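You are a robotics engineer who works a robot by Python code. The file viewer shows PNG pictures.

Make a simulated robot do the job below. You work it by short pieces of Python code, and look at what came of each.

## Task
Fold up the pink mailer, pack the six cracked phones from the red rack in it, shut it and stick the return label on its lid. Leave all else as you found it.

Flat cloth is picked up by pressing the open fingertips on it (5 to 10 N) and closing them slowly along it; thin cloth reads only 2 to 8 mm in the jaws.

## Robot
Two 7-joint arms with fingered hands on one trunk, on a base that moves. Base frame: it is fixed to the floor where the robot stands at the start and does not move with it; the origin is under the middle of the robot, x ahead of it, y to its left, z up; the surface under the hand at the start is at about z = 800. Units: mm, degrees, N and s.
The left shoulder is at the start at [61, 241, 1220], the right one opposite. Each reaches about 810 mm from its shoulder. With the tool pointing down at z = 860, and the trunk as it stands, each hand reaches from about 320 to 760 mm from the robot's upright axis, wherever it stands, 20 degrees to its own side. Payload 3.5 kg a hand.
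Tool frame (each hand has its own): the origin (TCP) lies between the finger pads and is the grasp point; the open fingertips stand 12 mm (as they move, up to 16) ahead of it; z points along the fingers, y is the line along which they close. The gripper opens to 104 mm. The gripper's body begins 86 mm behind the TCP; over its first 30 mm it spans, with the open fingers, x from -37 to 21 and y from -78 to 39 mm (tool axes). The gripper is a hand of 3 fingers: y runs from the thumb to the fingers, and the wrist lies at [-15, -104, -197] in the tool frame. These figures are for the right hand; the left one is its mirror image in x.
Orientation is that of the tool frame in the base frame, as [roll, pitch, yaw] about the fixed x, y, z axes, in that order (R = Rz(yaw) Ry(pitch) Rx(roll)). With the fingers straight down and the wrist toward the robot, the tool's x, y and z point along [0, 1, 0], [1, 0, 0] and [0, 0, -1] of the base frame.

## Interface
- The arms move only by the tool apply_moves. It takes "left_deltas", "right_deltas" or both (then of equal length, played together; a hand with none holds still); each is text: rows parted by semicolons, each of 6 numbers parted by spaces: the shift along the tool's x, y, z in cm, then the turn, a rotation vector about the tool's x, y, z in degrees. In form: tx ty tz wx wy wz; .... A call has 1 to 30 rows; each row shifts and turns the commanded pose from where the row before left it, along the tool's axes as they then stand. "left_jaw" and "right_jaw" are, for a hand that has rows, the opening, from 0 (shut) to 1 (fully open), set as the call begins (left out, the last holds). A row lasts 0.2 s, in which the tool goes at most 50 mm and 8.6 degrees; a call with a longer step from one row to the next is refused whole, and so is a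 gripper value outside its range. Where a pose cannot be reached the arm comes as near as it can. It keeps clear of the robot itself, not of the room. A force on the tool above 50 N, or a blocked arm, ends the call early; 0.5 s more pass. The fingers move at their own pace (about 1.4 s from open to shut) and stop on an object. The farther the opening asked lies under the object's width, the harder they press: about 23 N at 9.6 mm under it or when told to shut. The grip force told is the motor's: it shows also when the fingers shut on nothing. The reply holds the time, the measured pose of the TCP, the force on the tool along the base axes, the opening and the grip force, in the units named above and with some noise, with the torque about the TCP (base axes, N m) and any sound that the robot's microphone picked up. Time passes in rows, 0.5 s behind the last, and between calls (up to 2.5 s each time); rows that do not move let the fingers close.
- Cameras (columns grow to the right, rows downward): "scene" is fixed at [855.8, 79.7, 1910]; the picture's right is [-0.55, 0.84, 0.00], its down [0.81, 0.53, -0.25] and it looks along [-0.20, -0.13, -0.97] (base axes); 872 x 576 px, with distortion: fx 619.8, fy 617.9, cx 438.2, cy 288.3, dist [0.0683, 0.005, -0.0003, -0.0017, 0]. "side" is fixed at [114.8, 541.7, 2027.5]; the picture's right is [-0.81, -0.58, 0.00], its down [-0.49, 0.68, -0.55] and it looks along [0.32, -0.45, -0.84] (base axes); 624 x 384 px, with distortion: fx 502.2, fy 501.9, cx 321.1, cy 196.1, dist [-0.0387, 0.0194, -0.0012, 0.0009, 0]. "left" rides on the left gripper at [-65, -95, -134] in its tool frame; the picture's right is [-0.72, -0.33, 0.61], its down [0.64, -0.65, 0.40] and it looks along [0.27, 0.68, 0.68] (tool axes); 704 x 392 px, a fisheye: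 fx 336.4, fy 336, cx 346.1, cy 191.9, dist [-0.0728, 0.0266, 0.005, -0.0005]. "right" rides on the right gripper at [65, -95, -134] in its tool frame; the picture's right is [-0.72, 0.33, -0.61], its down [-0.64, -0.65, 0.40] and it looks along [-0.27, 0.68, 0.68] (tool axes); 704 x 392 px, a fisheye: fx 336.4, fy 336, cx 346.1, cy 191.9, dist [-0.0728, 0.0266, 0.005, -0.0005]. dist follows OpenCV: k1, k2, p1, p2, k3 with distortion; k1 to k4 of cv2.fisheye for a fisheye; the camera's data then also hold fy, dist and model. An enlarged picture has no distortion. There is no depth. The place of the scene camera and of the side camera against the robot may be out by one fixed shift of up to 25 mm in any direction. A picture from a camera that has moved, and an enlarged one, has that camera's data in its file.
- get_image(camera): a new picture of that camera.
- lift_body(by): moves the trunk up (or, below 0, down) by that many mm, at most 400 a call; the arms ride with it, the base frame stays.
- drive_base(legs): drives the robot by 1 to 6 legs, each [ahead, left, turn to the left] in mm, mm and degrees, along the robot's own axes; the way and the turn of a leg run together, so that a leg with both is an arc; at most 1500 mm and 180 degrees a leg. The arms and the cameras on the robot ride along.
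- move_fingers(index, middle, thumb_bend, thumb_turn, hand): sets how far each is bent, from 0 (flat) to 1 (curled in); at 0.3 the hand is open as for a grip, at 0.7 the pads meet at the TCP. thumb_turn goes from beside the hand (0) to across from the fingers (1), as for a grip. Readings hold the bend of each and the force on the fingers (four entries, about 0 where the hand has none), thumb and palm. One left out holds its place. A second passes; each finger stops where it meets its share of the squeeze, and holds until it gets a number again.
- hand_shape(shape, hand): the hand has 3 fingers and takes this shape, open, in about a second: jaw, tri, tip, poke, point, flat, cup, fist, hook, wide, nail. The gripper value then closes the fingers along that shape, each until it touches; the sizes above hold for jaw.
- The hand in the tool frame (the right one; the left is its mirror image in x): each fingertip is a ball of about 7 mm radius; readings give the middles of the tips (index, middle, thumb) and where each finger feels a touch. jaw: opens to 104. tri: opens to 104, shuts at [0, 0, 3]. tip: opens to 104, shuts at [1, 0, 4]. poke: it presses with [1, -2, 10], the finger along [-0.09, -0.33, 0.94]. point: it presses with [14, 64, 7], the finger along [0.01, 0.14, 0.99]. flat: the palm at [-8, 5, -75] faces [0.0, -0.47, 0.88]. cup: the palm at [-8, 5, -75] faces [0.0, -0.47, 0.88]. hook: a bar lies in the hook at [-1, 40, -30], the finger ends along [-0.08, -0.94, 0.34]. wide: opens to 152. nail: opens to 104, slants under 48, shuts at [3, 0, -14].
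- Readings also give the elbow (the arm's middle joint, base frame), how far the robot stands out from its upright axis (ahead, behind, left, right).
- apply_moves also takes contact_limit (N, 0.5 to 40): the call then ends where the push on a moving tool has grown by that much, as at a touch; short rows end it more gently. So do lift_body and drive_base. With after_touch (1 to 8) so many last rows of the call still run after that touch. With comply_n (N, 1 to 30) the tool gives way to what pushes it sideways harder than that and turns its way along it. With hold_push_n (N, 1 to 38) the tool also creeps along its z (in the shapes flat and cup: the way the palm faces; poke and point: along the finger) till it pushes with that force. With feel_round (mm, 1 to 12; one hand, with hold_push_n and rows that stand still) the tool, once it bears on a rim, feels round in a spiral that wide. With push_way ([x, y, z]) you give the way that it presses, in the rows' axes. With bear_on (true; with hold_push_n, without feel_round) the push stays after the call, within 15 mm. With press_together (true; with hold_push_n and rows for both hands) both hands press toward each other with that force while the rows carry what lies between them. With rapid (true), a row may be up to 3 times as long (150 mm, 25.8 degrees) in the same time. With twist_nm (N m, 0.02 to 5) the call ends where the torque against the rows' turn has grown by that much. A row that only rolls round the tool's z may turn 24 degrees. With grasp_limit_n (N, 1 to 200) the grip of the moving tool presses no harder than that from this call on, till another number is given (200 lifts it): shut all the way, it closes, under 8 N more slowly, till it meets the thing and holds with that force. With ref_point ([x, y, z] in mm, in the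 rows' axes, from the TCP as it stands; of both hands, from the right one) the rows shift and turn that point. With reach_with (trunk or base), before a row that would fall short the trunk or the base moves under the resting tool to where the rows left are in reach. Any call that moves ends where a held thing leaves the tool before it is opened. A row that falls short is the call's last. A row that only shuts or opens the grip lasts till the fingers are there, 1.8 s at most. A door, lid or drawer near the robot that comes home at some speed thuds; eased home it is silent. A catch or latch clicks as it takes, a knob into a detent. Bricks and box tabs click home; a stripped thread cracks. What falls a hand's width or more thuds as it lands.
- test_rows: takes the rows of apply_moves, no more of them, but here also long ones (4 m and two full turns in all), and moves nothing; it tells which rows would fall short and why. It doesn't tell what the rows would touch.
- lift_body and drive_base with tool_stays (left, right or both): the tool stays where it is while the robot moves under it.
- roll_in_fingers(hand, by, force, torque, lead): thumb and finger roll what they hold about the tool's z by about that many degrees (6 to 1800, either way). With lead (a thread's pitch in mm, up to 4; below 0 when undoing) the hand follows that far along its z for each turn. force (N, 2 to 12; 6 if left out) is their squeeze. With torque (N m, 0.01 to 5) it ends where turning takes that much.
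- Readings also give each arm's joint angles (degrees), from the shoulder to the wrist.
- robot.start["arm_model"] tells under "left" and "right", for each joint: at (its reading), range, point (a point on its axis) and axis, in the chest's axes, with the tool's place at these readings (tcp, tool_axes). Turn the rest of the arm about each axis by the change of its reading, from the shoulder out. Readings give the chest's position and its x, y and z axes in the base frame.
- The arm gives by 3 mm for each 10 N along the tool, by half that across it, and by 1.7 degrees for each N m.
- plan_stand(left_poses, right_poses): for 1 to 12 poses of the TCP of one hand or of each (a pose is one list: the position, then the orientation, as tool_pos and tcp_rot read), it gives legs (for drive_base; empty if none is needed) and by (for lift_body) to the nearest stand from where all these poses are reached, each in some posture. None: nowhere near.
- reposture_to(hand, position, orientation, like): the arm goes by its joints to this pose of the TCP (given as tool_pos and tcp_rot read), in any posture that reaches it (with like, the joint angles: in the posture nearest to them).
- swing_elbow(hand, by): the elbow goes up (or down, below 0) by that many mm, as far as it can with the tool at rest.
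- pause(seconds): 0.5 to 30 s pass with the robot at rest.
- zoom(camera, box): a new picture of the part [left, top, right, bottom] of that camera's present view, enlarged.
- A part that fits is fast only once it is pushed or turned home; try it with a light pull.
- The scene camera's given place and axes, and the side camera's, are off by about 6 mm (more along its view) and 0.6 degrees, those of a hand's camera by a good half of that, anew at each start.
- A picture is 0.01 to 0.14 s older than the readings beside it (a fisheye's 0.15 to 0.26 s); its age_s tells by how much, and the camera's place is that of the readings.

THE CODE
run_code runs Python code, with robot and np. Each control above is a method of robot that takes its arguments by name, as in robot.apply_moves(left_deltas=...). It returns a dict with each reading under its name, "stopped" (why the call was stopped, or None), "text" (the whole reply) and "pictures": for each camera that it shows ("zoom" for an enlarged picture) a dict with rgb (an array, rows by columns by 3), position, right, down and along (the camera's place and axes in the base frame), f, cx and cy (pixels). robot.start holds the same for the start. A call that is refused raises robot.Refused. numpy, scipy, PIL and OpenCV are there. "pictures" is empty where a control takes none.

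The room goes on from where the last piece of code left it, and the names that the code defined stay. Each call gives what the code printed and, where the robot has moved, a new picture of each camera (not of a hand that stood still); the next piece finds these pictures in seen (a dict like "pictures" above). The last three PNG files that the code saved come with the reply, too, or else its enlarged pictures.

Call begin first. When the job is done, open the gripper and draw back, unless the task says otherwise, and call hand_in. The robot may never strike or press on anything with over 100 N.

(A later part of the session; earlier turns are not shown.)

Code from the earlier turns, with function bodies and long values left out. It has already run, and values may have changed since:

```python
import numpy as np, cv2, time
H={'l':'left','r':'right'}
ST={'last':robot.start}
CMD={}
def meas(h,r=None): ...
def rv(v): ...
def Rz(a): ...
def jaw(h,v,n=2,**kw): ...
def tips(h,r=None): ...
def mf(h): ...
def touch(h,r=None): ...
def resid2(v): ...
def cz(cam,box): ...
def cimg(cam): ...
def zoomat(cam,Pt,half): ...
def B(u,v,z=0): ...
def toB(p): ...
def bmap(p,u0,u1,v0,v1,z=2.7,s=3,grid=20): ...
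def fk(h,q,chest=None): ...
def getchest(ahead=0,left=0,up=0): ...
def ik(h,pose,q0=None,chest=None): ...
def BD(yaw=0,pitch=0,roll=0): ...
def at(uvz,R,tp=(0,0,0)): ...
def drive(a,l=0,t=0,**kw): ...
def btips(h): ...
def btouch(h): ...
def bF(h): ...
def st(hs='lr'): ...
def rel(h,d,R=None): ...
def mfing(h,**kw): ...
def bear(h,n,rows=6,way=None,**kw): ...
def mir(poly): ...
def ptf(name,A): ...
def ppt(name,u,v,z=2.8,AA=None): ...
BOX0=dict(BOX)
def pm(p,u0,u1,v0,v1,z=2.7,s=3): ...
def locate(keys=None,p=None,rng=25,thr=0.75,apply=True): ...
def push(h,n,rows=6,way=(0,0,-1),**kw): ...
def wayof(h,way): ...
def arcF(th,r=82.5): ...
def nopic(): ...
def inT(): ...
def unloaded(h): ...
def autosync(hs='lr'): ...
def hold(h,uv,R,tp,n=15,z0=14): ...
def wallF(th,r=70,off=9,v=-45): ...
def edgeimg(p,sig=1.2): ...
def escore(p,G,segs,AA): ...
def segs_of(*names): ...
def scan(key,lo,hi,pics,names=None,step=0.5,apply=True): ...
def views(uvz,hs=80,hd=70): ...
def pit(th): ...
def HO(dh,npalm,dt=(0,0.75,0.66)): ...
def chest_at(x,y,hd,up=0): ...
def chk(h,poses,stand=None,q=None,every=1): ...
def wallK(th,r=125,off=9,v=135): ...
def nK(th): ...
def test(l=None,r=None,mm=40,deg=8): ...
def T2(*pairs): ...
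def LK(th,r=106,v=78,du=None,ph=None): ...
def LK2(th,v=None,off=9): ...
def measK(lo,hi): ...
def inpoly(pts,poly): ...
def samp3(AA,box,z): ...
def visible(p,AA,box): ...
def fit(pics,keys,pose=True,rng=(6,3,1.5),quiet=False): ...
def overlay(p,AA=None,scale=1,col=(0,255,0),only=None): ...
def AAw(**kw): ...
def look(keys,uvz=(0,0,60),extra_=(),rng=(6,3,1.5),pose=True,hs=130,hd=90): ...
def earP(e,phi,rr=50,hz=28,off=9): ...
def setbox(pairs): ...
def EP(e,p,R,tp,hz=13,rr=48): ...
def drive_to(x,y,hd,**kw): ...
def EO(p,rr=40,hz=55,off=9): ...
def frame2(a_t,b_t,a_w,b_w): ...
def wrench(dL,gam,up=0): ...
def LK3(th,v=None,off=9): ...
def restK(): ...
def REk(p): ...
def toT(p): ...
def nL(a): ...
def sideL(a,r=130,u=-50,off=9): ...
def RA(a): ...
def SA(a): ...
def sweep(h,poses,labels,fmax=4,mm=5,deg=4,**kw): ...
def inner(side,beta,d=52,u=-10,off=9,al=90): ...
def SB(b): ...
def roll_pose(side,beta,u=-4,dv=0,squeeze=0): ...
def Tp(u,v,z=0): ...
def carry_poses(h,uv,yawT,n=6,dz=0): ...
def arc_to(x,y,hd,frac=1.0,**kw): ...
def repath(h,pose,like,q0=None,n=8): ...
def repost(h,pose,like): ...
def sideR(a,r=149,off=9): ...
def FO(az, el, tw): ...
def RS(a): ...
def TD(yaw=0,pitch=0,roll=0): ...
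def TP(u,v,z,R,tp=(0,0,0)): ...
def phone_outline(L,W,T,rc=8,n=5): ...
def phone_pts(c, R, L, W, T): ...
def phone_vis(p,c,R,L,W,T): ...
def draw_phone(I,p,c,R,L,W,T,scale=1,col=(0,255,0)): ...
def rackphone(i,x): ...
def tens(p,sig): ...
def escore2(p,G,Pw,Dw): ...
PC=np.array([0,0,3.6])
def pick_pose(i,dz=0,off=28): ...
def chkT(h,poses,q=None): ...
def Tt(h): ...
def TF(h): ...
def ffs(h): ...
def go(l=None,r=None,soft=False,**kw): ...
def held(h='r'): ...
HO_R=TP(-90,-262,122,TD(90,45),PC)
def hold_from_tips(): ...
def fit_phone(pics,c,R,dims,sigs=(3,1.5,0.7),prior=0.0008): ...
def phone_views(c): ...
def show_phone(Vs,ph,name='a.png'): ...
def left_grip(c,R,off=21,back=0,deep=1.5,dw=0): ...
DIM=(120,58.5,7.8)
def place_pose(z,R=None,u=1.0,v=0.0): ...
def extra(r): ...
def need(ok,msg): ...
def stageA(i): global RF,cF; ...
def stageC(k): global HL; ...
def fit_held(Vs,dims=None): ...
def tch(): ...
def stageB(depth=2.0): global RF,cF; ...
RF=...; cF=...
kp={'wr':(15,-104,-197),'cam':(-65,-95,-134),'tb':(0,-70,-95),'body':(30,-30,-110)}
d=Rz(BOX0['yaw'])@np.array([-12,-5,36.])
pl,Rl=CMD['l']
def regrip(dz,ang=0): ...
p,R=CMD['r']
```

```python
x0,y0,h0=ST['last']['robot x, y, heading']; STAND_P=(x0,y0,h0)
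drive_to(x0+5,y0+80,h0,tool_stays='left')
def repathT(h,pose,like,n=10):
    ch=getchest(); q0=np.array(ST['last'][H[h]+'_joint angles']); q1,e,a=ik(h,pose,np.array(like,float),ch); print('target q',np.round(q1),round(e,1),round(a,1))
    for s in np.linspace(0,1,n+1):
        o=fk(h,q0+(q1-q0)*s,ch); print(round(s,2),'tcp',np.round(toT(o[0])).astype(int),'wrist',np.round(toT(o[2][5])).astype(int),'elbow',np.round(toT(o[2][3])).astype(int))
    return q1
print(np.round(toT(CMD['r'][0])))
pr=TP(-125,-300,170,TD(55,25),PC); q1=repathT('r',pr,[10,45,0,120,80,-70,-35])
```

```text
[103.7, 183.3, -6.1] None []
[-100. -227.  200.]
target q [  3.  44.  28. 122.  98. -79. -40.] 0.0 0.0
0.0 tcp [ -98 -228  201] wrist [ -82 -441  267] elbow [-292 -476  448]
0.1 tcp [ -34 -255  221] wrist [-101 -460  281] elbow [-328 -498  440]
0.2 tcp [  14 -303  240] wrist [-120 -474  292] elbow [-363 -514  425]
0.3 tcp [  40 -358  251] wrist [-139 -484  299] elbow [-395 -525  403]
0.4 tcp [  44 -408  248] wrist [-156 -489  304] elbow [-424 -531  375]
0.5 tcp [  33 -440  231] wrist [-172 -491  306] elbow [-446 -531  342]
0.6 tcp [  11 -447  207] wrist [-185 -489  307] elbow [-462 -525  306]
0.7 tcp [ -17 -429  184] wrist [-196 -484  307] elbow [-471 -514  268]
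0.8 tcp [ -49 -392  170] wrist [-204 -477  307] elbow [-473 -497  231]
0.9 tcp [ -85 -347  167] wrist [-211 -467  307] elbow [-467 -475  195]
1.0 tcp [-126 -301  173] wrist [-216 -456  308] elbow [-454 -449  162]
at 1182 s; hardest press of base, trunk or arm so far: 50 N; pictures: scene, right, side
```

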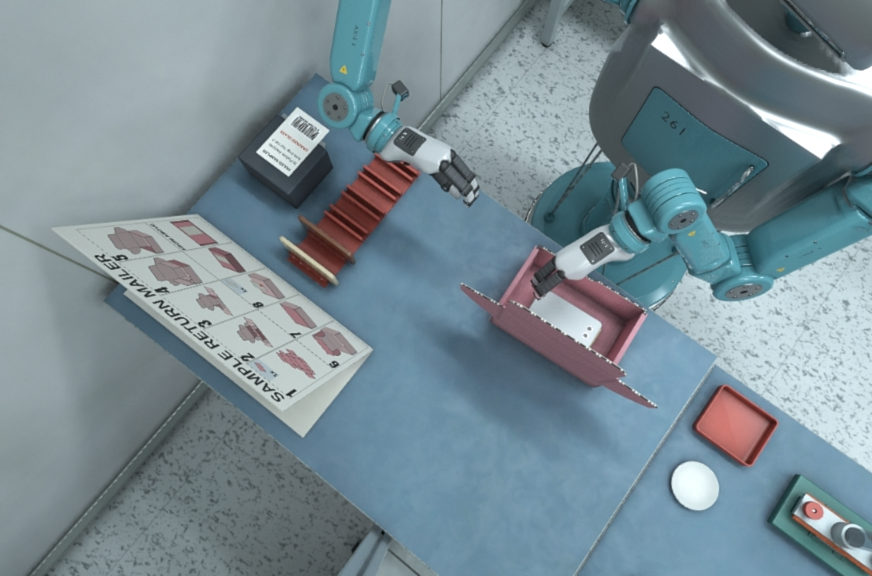

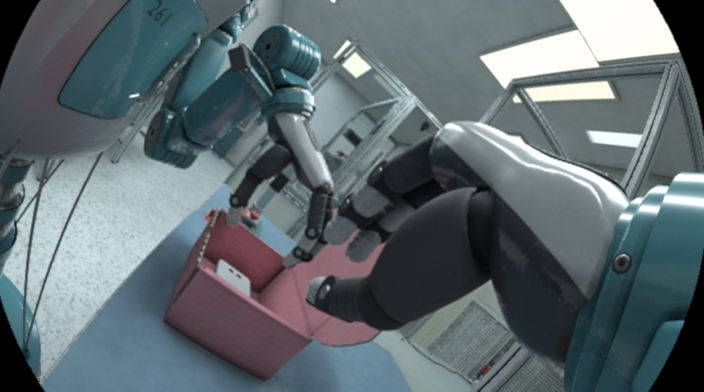

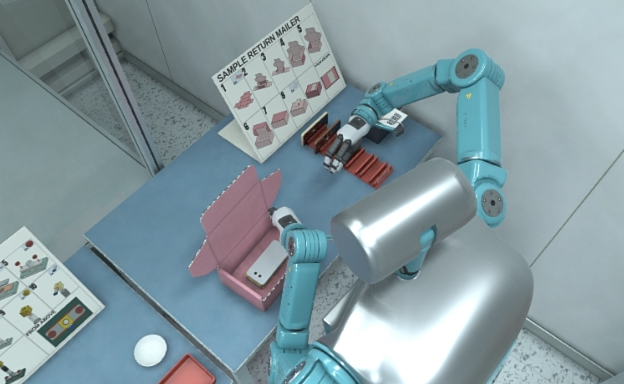

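```python
repost('r',pr,q1)
drive_to(STAND_P[0],STAND_P[1]+3,STAND_P[2],tool_stays='left'); print(np.round(toT(ST['last']['right_elbow'])),np.round(toT(CMD['r'][0])),ST['last']['right_joint angles'])
def stageA(i):
    global cF,RF
    wr=[TP(-105,-385,135,TD(35,15),PC),TP(-40,-415,125,TD(10,5),PC),pick_pose(i,58)]
    wl=[TP(-115,-70,140,TD(-45,20),PC),TP(-125,-130,150,TD(-65,30),PC),TP(-135,-175,172,TD(-90,45),PC)]
    need(test(r=wr+[pick_pose(i)]) and test(l=wl),'reach')
    go(r=wr,l=wl,rj=0.2,lj=0.78,mm=22,deg=7,quiet=True); print(ST['last']['right_joint angles'],np.round(toT(ST['last']['right_elbow'])))
    r=go(r=pick_pose(i),mm=6,quiet=True,contact_limit=3.5); need(not r['stopped'],'touch on the way down'); print('down',Tt('r').tolist(),ffs('r'))
    jaw('r',0.0,n=3,grasp_limit_n=20); print('pinch',ffs('r'),TF('r')); need(min(ffs('r')[0],ffs('r')[1])>2 and ffs('r')[4]>12,'pinch')
    p,R=CMD['r']; r=go(r=(p+[0,0,24],R),mm=5,quiet=True); print('lift',TF('r')); need(TF('r')[2]>-5,'heavy')
    go(r=(p+[0,0,80],R),mm=12,quiet=True)
    w=[TP(-70,-420,122,TD(5,3),PC),TP(-105,-340,125,TD(38,19),PC)]; need(test(r=w+[HO_R]),'reach2')
    r=go(r=w,mm=15,deg=6,quiet=True); need(not r['stopped'],'carry'); print(r['right_joint angles'],np.round(toT(r['right_elbow'])))
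    r=go(r=HO_R,mm=15,deg=6,quiet=True); need(not r['stopped'],'carry'); print('carry',ffs('r'),r['right_joint angles'],np.round(toT(r['right_elbow'])))
    p,R=meas('r'); Vs=phone_views(p+R@[26,0,14]); cF,RF=fit_held(Vs); show_phone(Vs[:2],(cF,RF,*DIM),'b.png')
    g1=left_grip(cF,RF,off=15,deep=2); Q={k:np.round(toB(g1[0]+g1[1]@np.array(v))) for k,v in kp.items()}; print(Q); need(Q['cam'][2]>108 and Q['wr'][0]<20,'near the box')
stageA(4); stageB(2.0)
```

```text
None [] [0.0, 48.3, 27.3, 122.2, 100.8, -74.8, -41.0]
[99.3, 98.4, -6.1] None []
[-464. -542.  177.] [-125. -384.  173.] [-0.1, 48.4, 27.2, 122.1, 100.7, -74.8, -40.9]
['every row is in reach']
['every row is in reach']
[44.8, 39.6, -18.3, 94.8, 38.9, -80.9, 15.2] [-293. -503.  193.]
down [[78.7, -424.1, 38.3], [78.6, -440.6, 38.8], [42.6, -430.8, 39.9]] [0.1, 0.0, 0.0, 0.0, 0.0, 0.0]
pinch [13.1, 5.5, 0.0, 0.1, 16.5, 0.1] [ 0.8  0.2 -0. ]
lift [-0.1 -0.7 -0.7]
['every row is in reach']
[-3.1, 50.1, 13.1, 134.4, 70.0, -59.7, -12.4] [-468. -545.  179.]
carry [12.0, 4.3, 0.1, 0.1, 17.3, 0.0] [27.0, 35.3, -7.6, 91.7, 118.2, -87.0, -74.3] [-350. -487.  140.]
held fit [(np.float64(1.987), [0.4, 0.0, 1.4, 0.8, -3.4, -10.4]), (np.float64(1.971), [0.3, -0.6, 1.4, 0.4, -3.7, -9.6]), (np.float64(1.968), [0.6, -0.1, 1.4, 0.6, -3.7, -10.2])]
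{'wr': array([-12., -61., 180.]), 'cam': array([-98., -92., 136.]), 'tb': array([ -45., -152.,  132.]), 'body': array([ -24., -175.,  173.])}
['every row is in reach']
left tips [[20.6, 46.3, -0.7], [4.5, 46.4, -1.2], [14.5, -49.6, -0.3]]
light [1.4, 0.4, 0.0, 0.0, 2.1, 0.1] [-0.8 -0.2  0. ]
left grip [9.9, 4.4, 0.0, 0.1, 14.8, 0.0] 50.4 [[-5.3, 29.2, 4.1], [10.2, 29.1, 4.0], [0.0, -28.6, 3.3]] dz [ 0.4  0.1 -0.3] [0.1 0.3 0. ] [-0.  -0.4 -1.1]
at 1214 s; hardest press of base, trunk or arm so far: 50 N; pictures: scene, right, left, side, b.png, a.png
```

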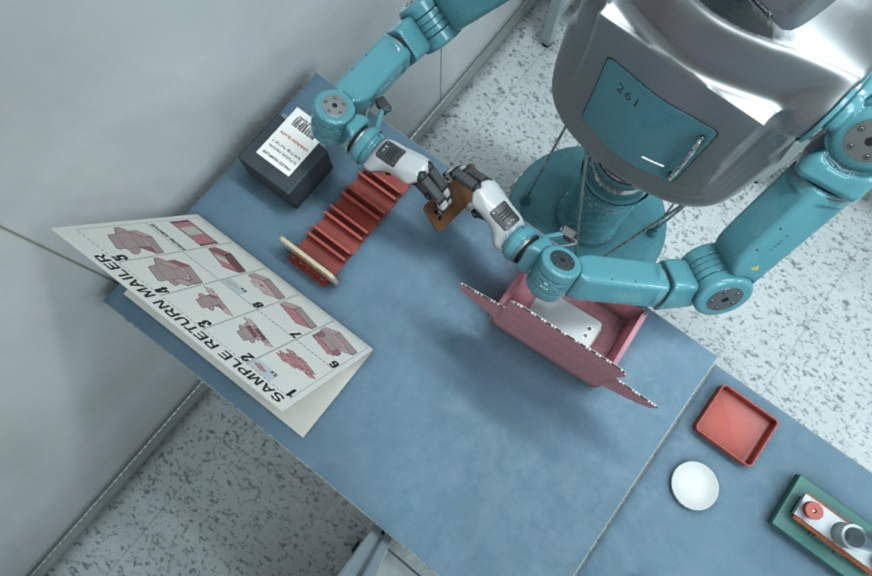

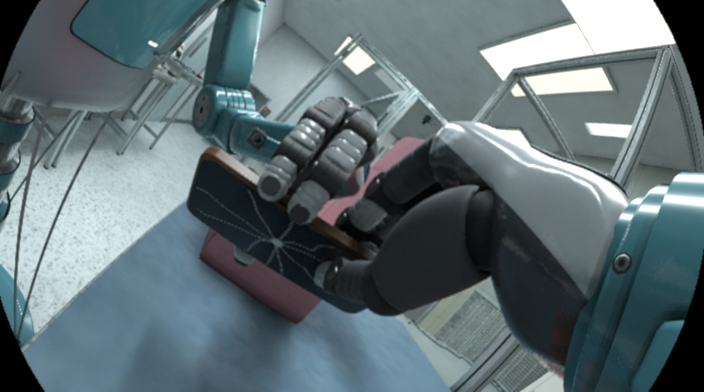

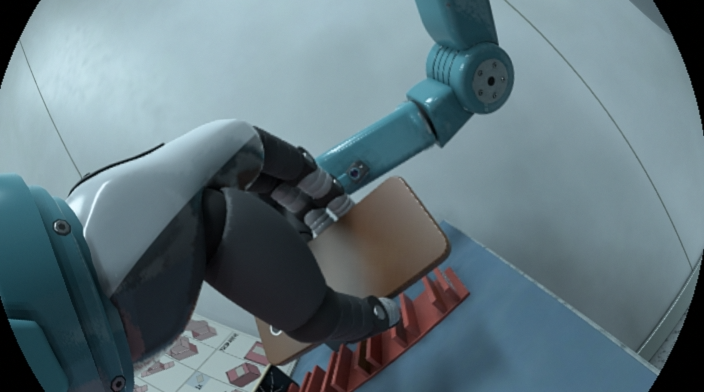

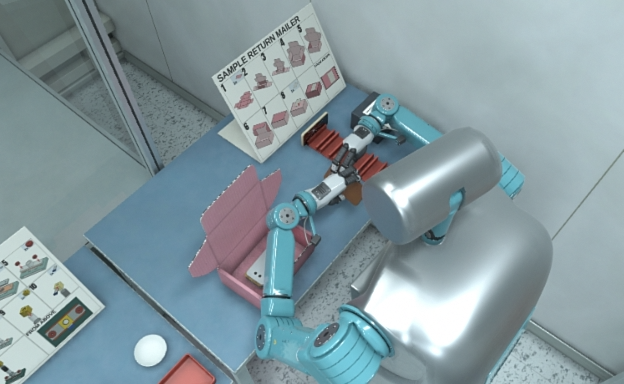

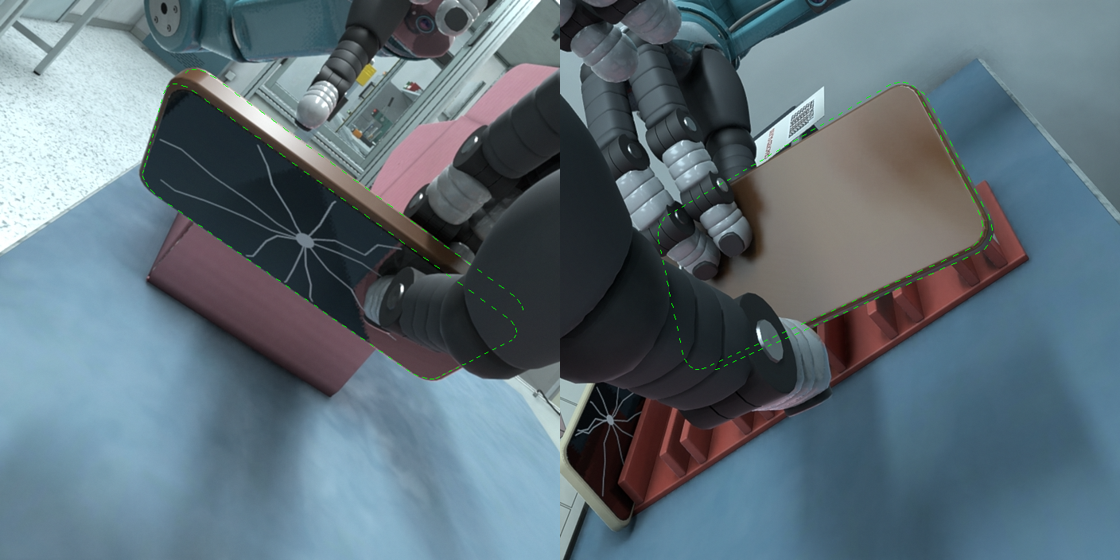

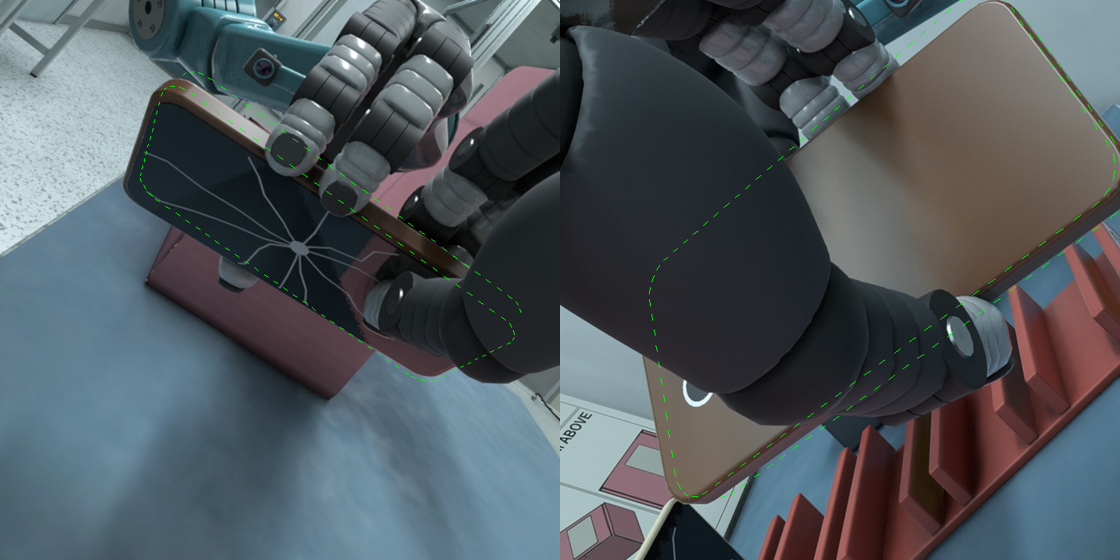

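```python
stageC(4)
stageA(5); stageB(2.2)
```

```text
alone [9.6, 3.9, 0.0, 0.1, 14.5, 0.0] [0.0, 0.0, 0.1, 0.0, 0.0, 0.0]
HL [15.8  0.6  0.4]
['every row is in reach']
STOPPED stopped in row 7 (left hand): the force on the tool changed by as much as was asked; the commanded pose now lies on the row's line, as far along as the tool got
set down at [ 0.9  0.4 41.9] for 37.9 [ 0.4 -0.3  0.8] [10.2, 4.8, 0.0, 0.0, 15.1, 0.0]
let go [0.1, 0.0, 0.0, 0.1, 0.0, 0.0] [] []
['every row is in reach']
['every row is in reach']
[55.3, 36.7, -26.4, 80.1, 40.2, -75.4, 12.5] [-258. -491.  220.]
down [[128.4, -423.1, 40.3], [127.8, -440.8, 40.2], [91.2, -429.3, 40.0]] [0.0, 0.1, 0.0, 0.0, 0.0, 0.0]
pinch [13.7, 6.4, 0.0, 0.1, 17.6, 0.0] [1.5 0.4 0.1]
lift [ 1.3  0.4 -2. ]
['every row is in reach']
[-6.6, 61.9, 9.6, 134.0, 70.4, -47.6, -6.4] [-466. -577.  230.]
carry [10.1, 7.7, 0.0, 0.0, 18.6, 0.0] [28.1, 39.5, -12.9, 91.0, 122.5, -82.8, -77.2] [-353. -502.  155.]
held fit [(np.float64(1.36), [-1.8, -5.6, -3.0, 4.6, 9.9, -23.0]), (np.float64(1.195), [-1.0, -4.2, 0.0, -7.2, 11.7, -23.7]), (np.float64(1.195), [-1.0, -4.2, 0.0, -7.2, 11.7, -23.7])]
{'wr': array([-18., -56., 150.]), 'cam': array([-88., -94.,  85.]), 'tb': array([ -37., -153.,  104.]), 'body': array([ -30., -171.,  153.])}
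Traceback (most recent call last):
  File "code153", line 2, in <module>
    stageA(5); stageB(2.2)
    ~~~~~~^^^
  File "code152", line 17, in stageA
    g1=left_grip(cF,RF,off=15,deep=2); Q={k:np.round(toB(g1[0]+g1[1]@np.array(v))) for k,v in kp.items()}; print(Q); need(Q['cam'][2]>108 and Q['wr'][0]<20,'near the box')
                                                                                                                     ~~~~^^^^^^^^^^^^^^^^^^^^^^^^^^^^^^^^^^^^^^^^^^^^^^^^^^
  File "code137", line 4, in need
    if not ok: raise RuntimeError(msg)
               ^^^^^^^^^^^^^^^^^^^^^^^
RuntimeError: near the box
at 1251 s; hardest press of base, trunk or arm so far: 50 N; pictures: scene, left, side, c.png, b.png
```

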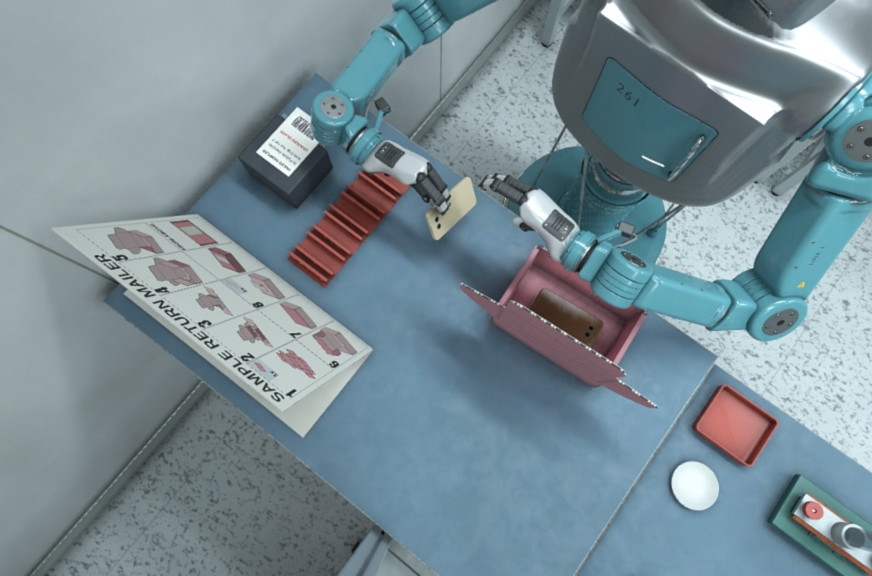

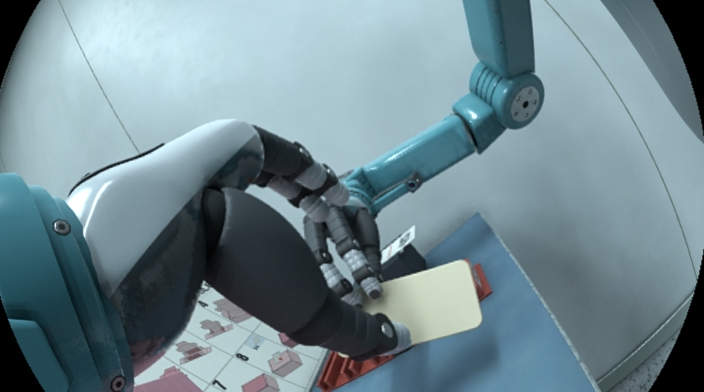

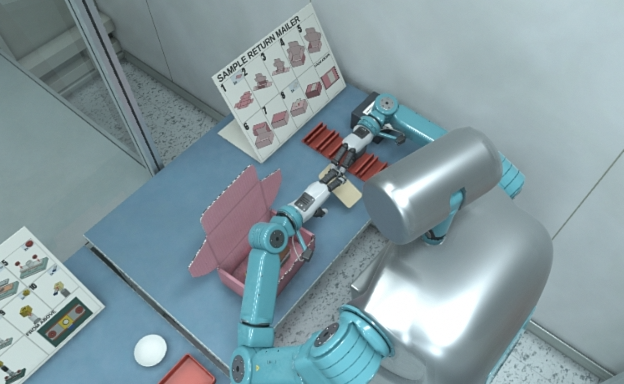

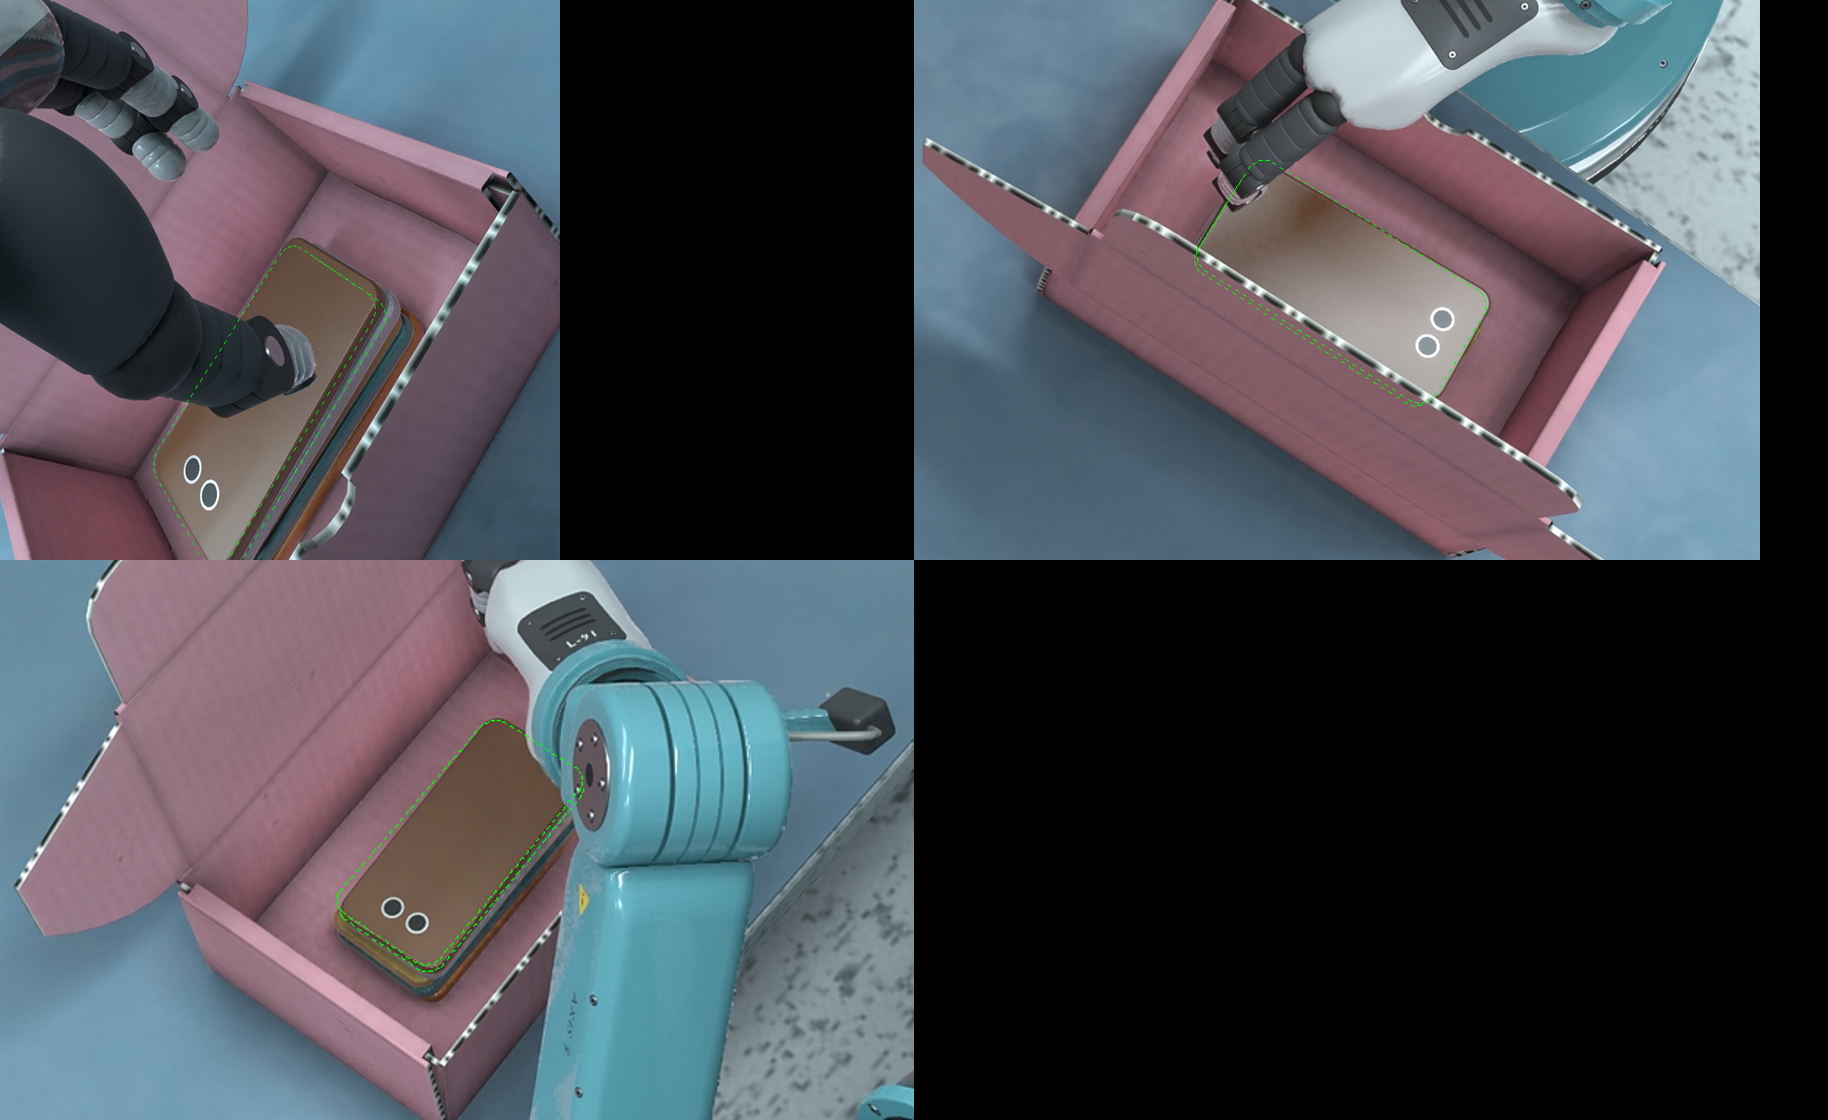

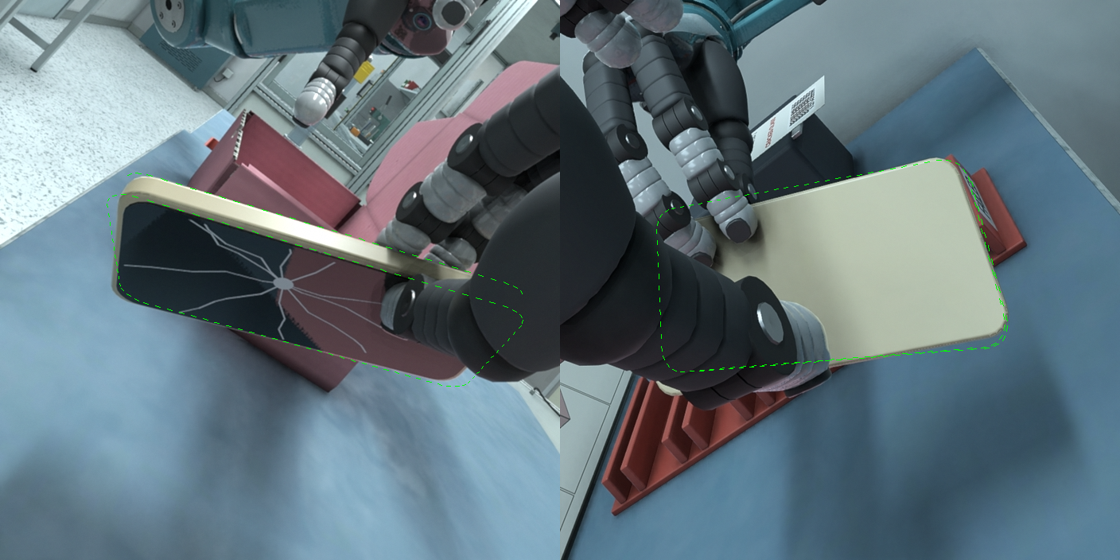

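```python
def fit_held(Vs,dims=None,bs=(-18,-14,-10,-6,-2,1),zs=range(-34,0,4),ts=(-4,0,4,8,12),as_=(-6,0,6,12),x0=None):
    dims=dims or DIM; p,Rr=meas('r'); R0=Rr@np.array([[1,0,0],[0,0,1],[0,-1,0.]]); piv=p+Rr@[0,-1.2,3.6]; d0=np.array([26.5,-7,0.])
    def pose(x): R=R0@rv(x[3:]); return piv+R@(d0+x[:3]),R
    ppm=[q['f']/np.linalg.norm(piv-q['position']) for q in Vs]; wts=[1.5,1.5,0.7,0.5][:len(Vs)]
    L_,W_,T_=dims; Pl,Dl,_,_=phone_pts(np.zeros(3),np.eye(3),*dims)
    def mk(sg,xr):
        Gs=[tens(q,max(0.8,sg*k*0.5)) for q,k in zip(Vs,ppm)]; vis=[phone_vis(q,*pose(xr),*dims) for q in Vs]
        def sc(x):
            c,R=pose(x); Pw=c+Pl@R.T; Dw=Dl@R.T
            return sum(w*escore2(q,G,Pw[m],Dw[m])*np.sqrt(max(1,sg*k*0.5)) for q,G,m,k,w in zip(Vs,Gs,vis,ppm,wts))-0.004*x[2]**2
        return sc
    xr=np.array([0,-8,0,0,3,-15.]) if x0 is None else x0
    s3,s15,s1=mk(3,xr),mk(1.5,xr),mk(0.8,xr)
    if x0 is None: cand=sorted([(-s3(np.array([0,b,0,a,t,z])),(0,b,0,a,t,z)) for z in zs for t in ts for a in as_ for b in bs])[:6]
    else: cand=[(0,x0)]
    res=[]
    for _,x in cand:
        x=np.array(x,float)
        for sc,sg in ((s3,2.5),(s15,1.2),(s1,0.7)):
            for it in range(2):
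                for i in (5,4,3,1,0,2):
                    cs=np.linspace(-1,1,5)*sg; x[i]+=cs[int(np.argmax([sc(x+np.eye(6)[i]*d) for d in cs]))]
        res.append((s1(x),x))
    res.sort(key=lambda t:-t[0]); print('held fit',[(round(float(s),3),np.round(x,1).tolist()) for s,x in res[:3]]); global XH; XH=res[0][1]; return pose(res[0][1])
print(ffs('r'),ST['last']['right_touch'],ST['last']['right_fingertips'])
p,R=meas('r'); Vs=phone_views(p+R@[22,0,25]); cF,RF=fit_held(Vs); show_phone(Vs,(cF,RF,*DIM))
print('right tips in phone',np.round((tips('r')-cF)@RF,1).tolist())
```

```text
[10.1, 7.7, 0.0, 0.0, 18.6, 0.0] [[5.4, 3.7, 3.1], [-11.5, 7.2, 2.5], [-4.2, -2.7, 2.8]] [[6.4, 7.9, 4.1], [-12.1, 12.3, 4.3], [-4.7, -7.3, 2.9]]
held fit [(1.977, [-4.4, -11.2, 0.6, 6.2, 13.6, -16.8]), (1.967, [-4.4, -11.8, 0.6, 6.0, 13.2, -16.6]), (1.945, [-4.0, -11.5, 0.9, 6.3, 13.3, -17.5])]
right tips in phone [[-18.3, 20.3, 9.6], [-36.5, 14.9, 9.9], [-25.2, 17.1, -7.6]]
at 1251 s; hardest press of base, trunk or arm so far: 50 N; pictures: a.png
```

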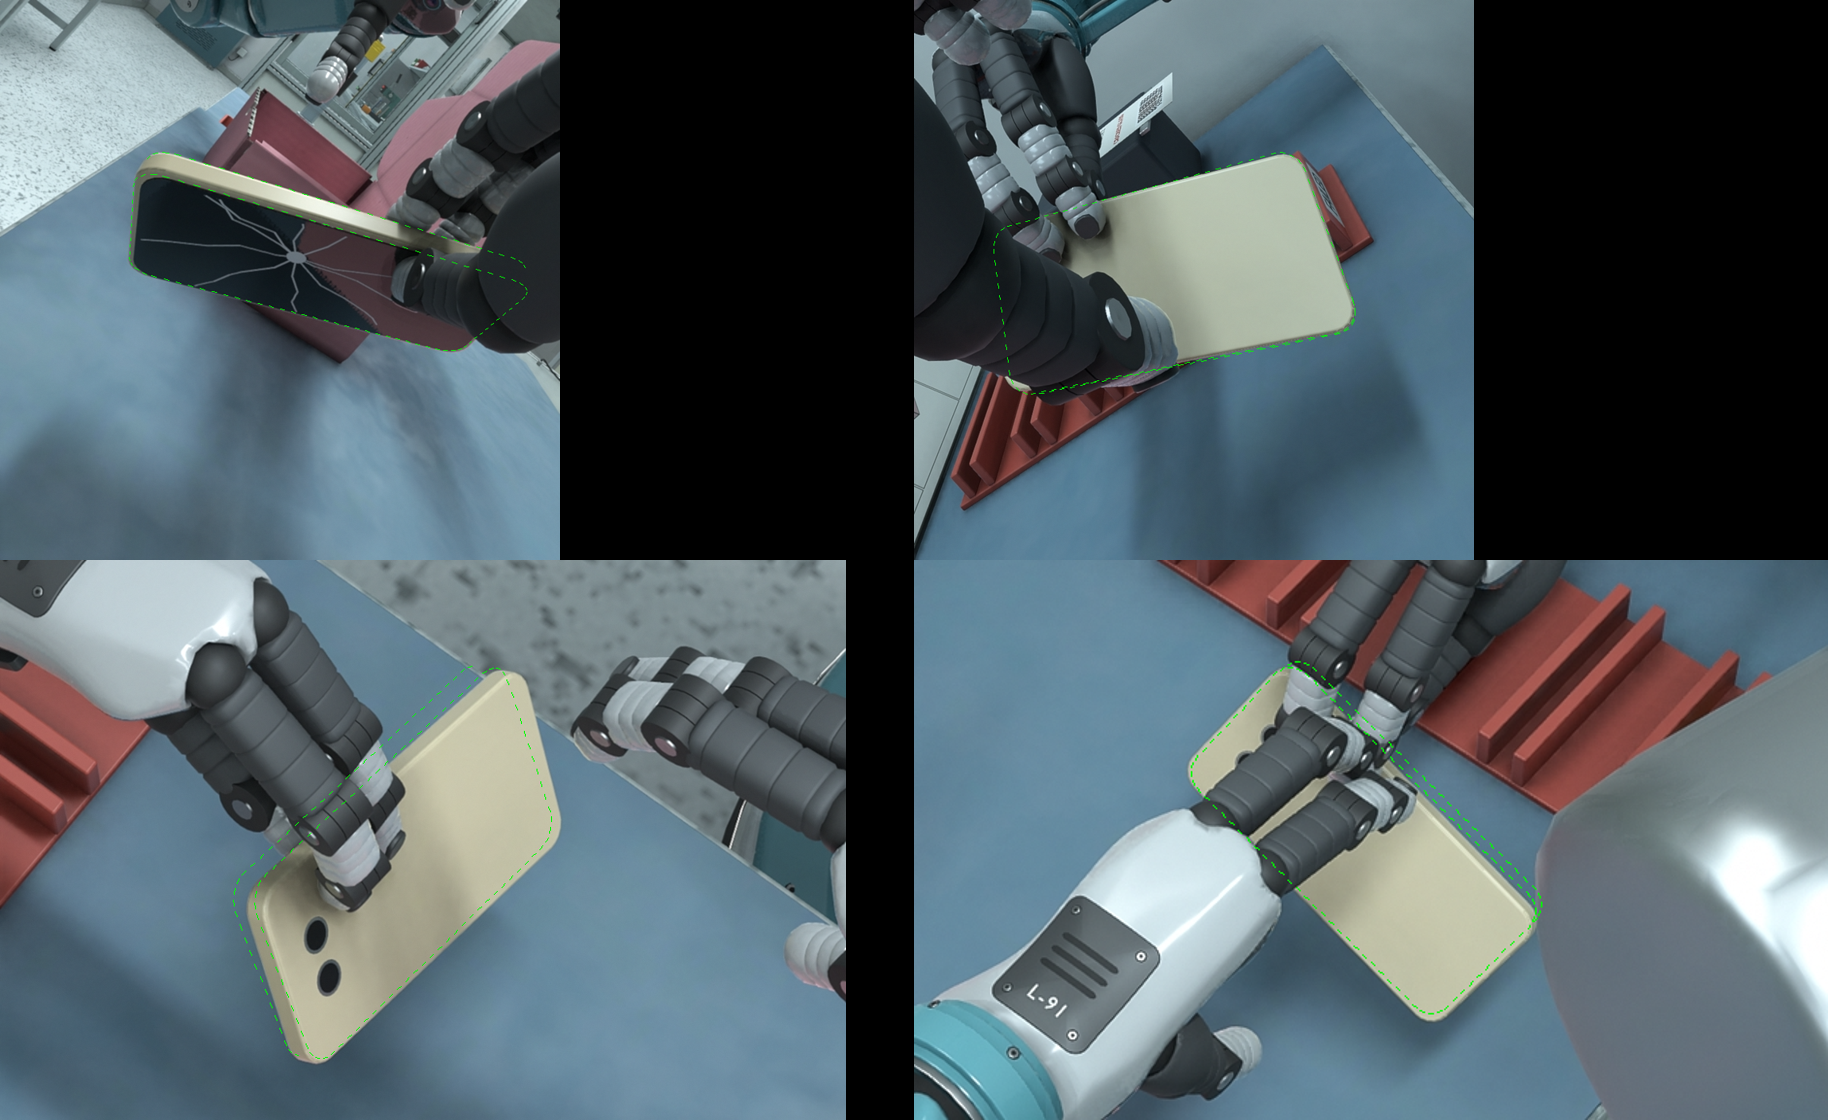

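```python
d=np.array([0,0,38.]); p,R=CMD['r']; pl,Rl=CMD['l']
need(test(r=(p+d,R)),'reach')
r=go(r=(p+d,R),l=(pl+[0,0,10],Rl),mm=8,quiet=True); print(ffs('r'))
Vs=phone_views(cF+d); cF,RF=fit_held(Vs,x0=XH); show_phone(Vs[:2],(cF,RF,*DIM),'b.png')
g1=left_grip(cF,RF,off=15,deep=2); Q={k:np.round(toB(g1[0]+g1[1]@np.array(v))) for k,v in kp.items()}; print(Q)
need(Q['cam'][2]>106 and Q['wr'][0]<20 and Q['wr'][2]>145,'near the box'); stageB(2.0)
```

```text
['every row is in reach']
[12.0, 6.4, 0.0, 0.1, 19.0, 0.0]
held fit [(1.334, [-1.2, -12.5, 0.6, 13.0, 7.7, -17.4])]
{'wr': array([-16., -46., 154.]), 'cam': array([-93., -92., 104.]), 'tb': array([ -39., -148.,  124.]), 'body': array([ -26., -159.,  173.])}
Traceback (most recent call last):
  File "code155", line 6, in <module>
    need(Q['cam'][2]>106 and Q['wr'][0]<20 and Q['wr'][2]>145,'near the box'); stageB(2.0)
    ~~~~^^^^^^^^^^^^^^^^^^^^^^^^^^^^^^^^^^^^^^^^^^^^^^^^^^^^^^^^^^^^^^^^^^^^^
  File "code137", line 4, in need
    if not ok: raise RuntimeError(msg)
               ^^^^^^^^^^^^^^^^^^^^^^^
RuntimeError: near the box
at 1252 s; hardest press of base, trunk or arm so far: 50 N; pictures: scene, right, left, side, b.png
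```

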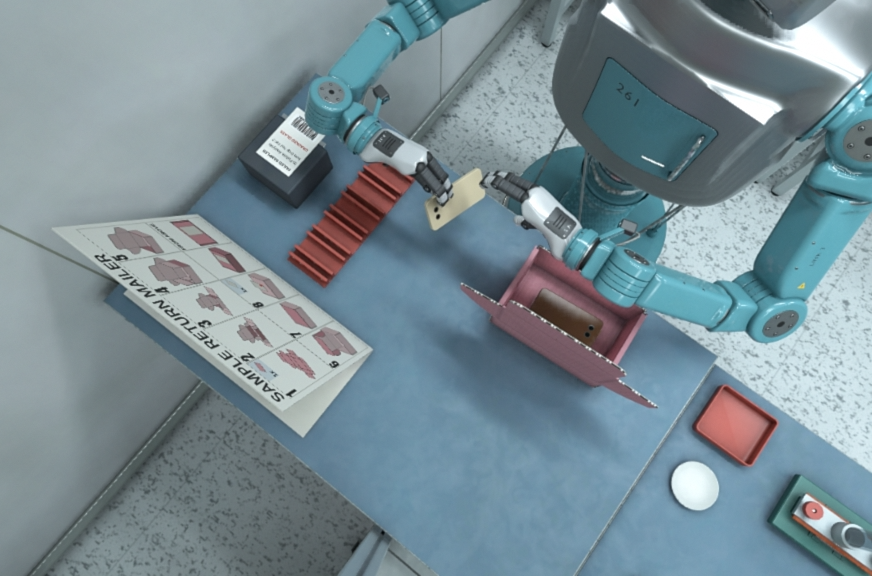

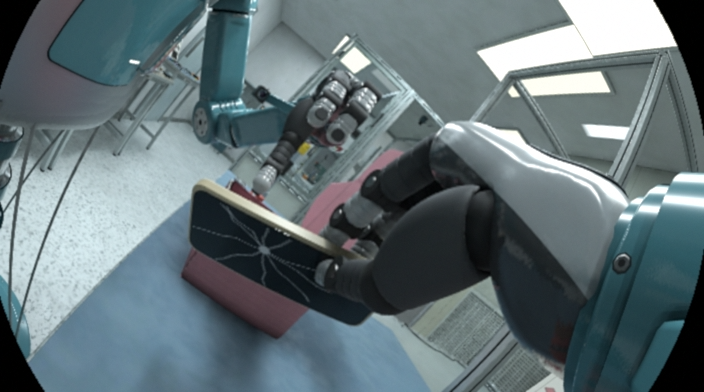

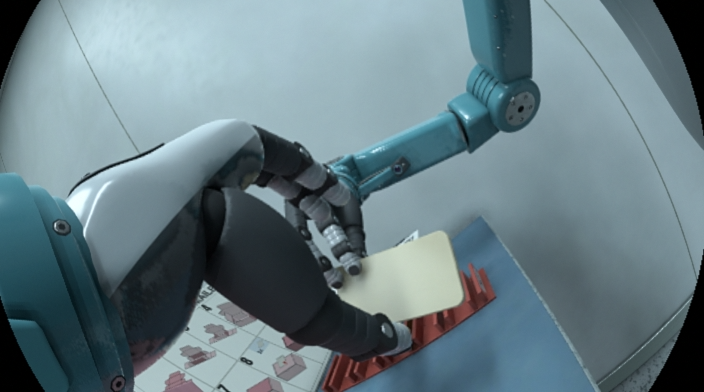

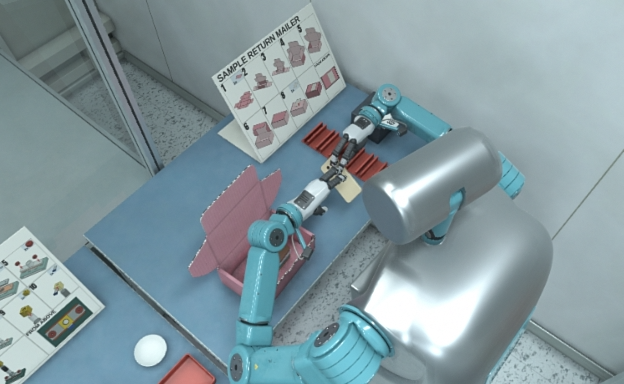

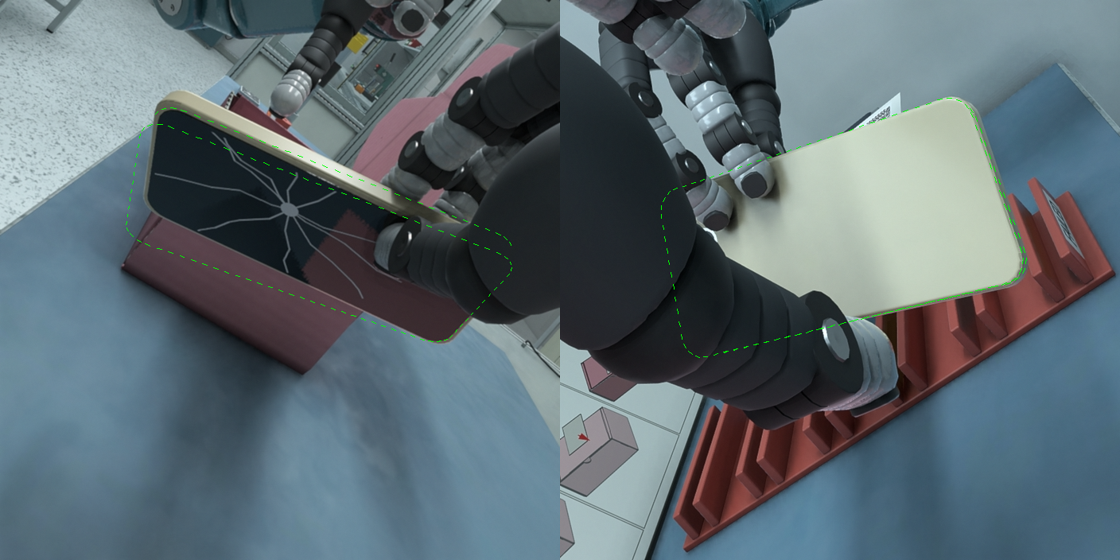

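```python
print(ST['last']['right_fingertips'])
Vs=phone_views(cF); cF,RF=fit_held(Vs,bs=(-15,-12,-9),zs=range(-26,-6,3),ts=(-8,-4,0,4,8),as_=(-4,0,4,8)); show_phone(Vs[:2],(cF,RF,*DIM),'b.png')
g1=left_grip(cF,RF,off=15,deep=2); Q={k:np.round(toB(g1[0]+g1[1]@np.array(v))) for k,v in kp.items()}; print(Q)
need(Q['cam'][2]>106 and Q['wr'][0]<22 and Q['wr'][2]>145,'near the box'); stageB(2.0)
```

```text
[[8.3, 8.9, 5.3], [-11.4, 9.8, 2.9], [-0.2, -8.0, 2.3]]
held fit [(1.859, [0.2, -11.0, -0.4, 7.4, 1.2, -19.2]), (1.847, [0.2, -11.0, -0.4, 7.3, 1.2, -19.0]), (1.835, [0.0, -11.3, -0.4, 7.0, 1.5, -18.6])]
{'wr': array([  3., -50., 181.]), 'cam': array([-78., -83., 129.]), 'tb': array([ -30., -145.,  140.]), 'body': array([ -16., -164.,  187.])}
['every row is in reach']
left tips [[23.4, 47.4, -1.9], [6.7, 46.6, -2.0], [18.4, -48.5, -1.3]]
light [1.1, 1.4, 0.0, 0.1, 2.2, 0.1] [-0.5  0.3 -0.8]
left grip [2.7, 2.7, 0.0, 0.0, 4.7, 0.0] 45.7 [[-5.0, 25.0, 2.2], [10.2, 25.6, 1.9], [0.4, -29.6, -16.6]] dz [ -1.8  -2.4 -17.6] [-0.3 -1.4 -0.3] [ 0.2  1.3 -1. ]
Traceback (most recent call last):
  File "code156", line 4, in <module>
    need(Q['cam'][2]>106 and Q['wr'][0]<22 and Q['wr'][2]>145,'near the box'); stageB(2.0)
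                                                                               ~~~~~~^^^^^
  File "code146", line 16, in stageB
    need(min(f[0],f[1])>2.5 and f[4]>10 and 56<(tc[0,1]+tc[1,1])/2-tc[2,1]<61 and np.abs(d).max()<2.2,'left grip doubtful')
    ~~~~^^^^^^^^^^^^^^^^^^^^^^^^^^^^^^^^^^^^^^^^^^^^^^^^^^^^^^^^^^^^^^^^^^^^^^^^^^^^^^^^^^^^^^^^^^^^^^^^^^^^^^^^^^^^^^^^^^^
  File "code137", line 4, in need
    if not ok: raise RuntimeError(msg)
               ^^^^^^^^^^^^^^^^^^^^^^^
RuntimeError: left grip doubtful
at 1261 s; hardest press of base, trunk or arm so far: 50 N; pictures: scene, left, side, b.png, a.png
```

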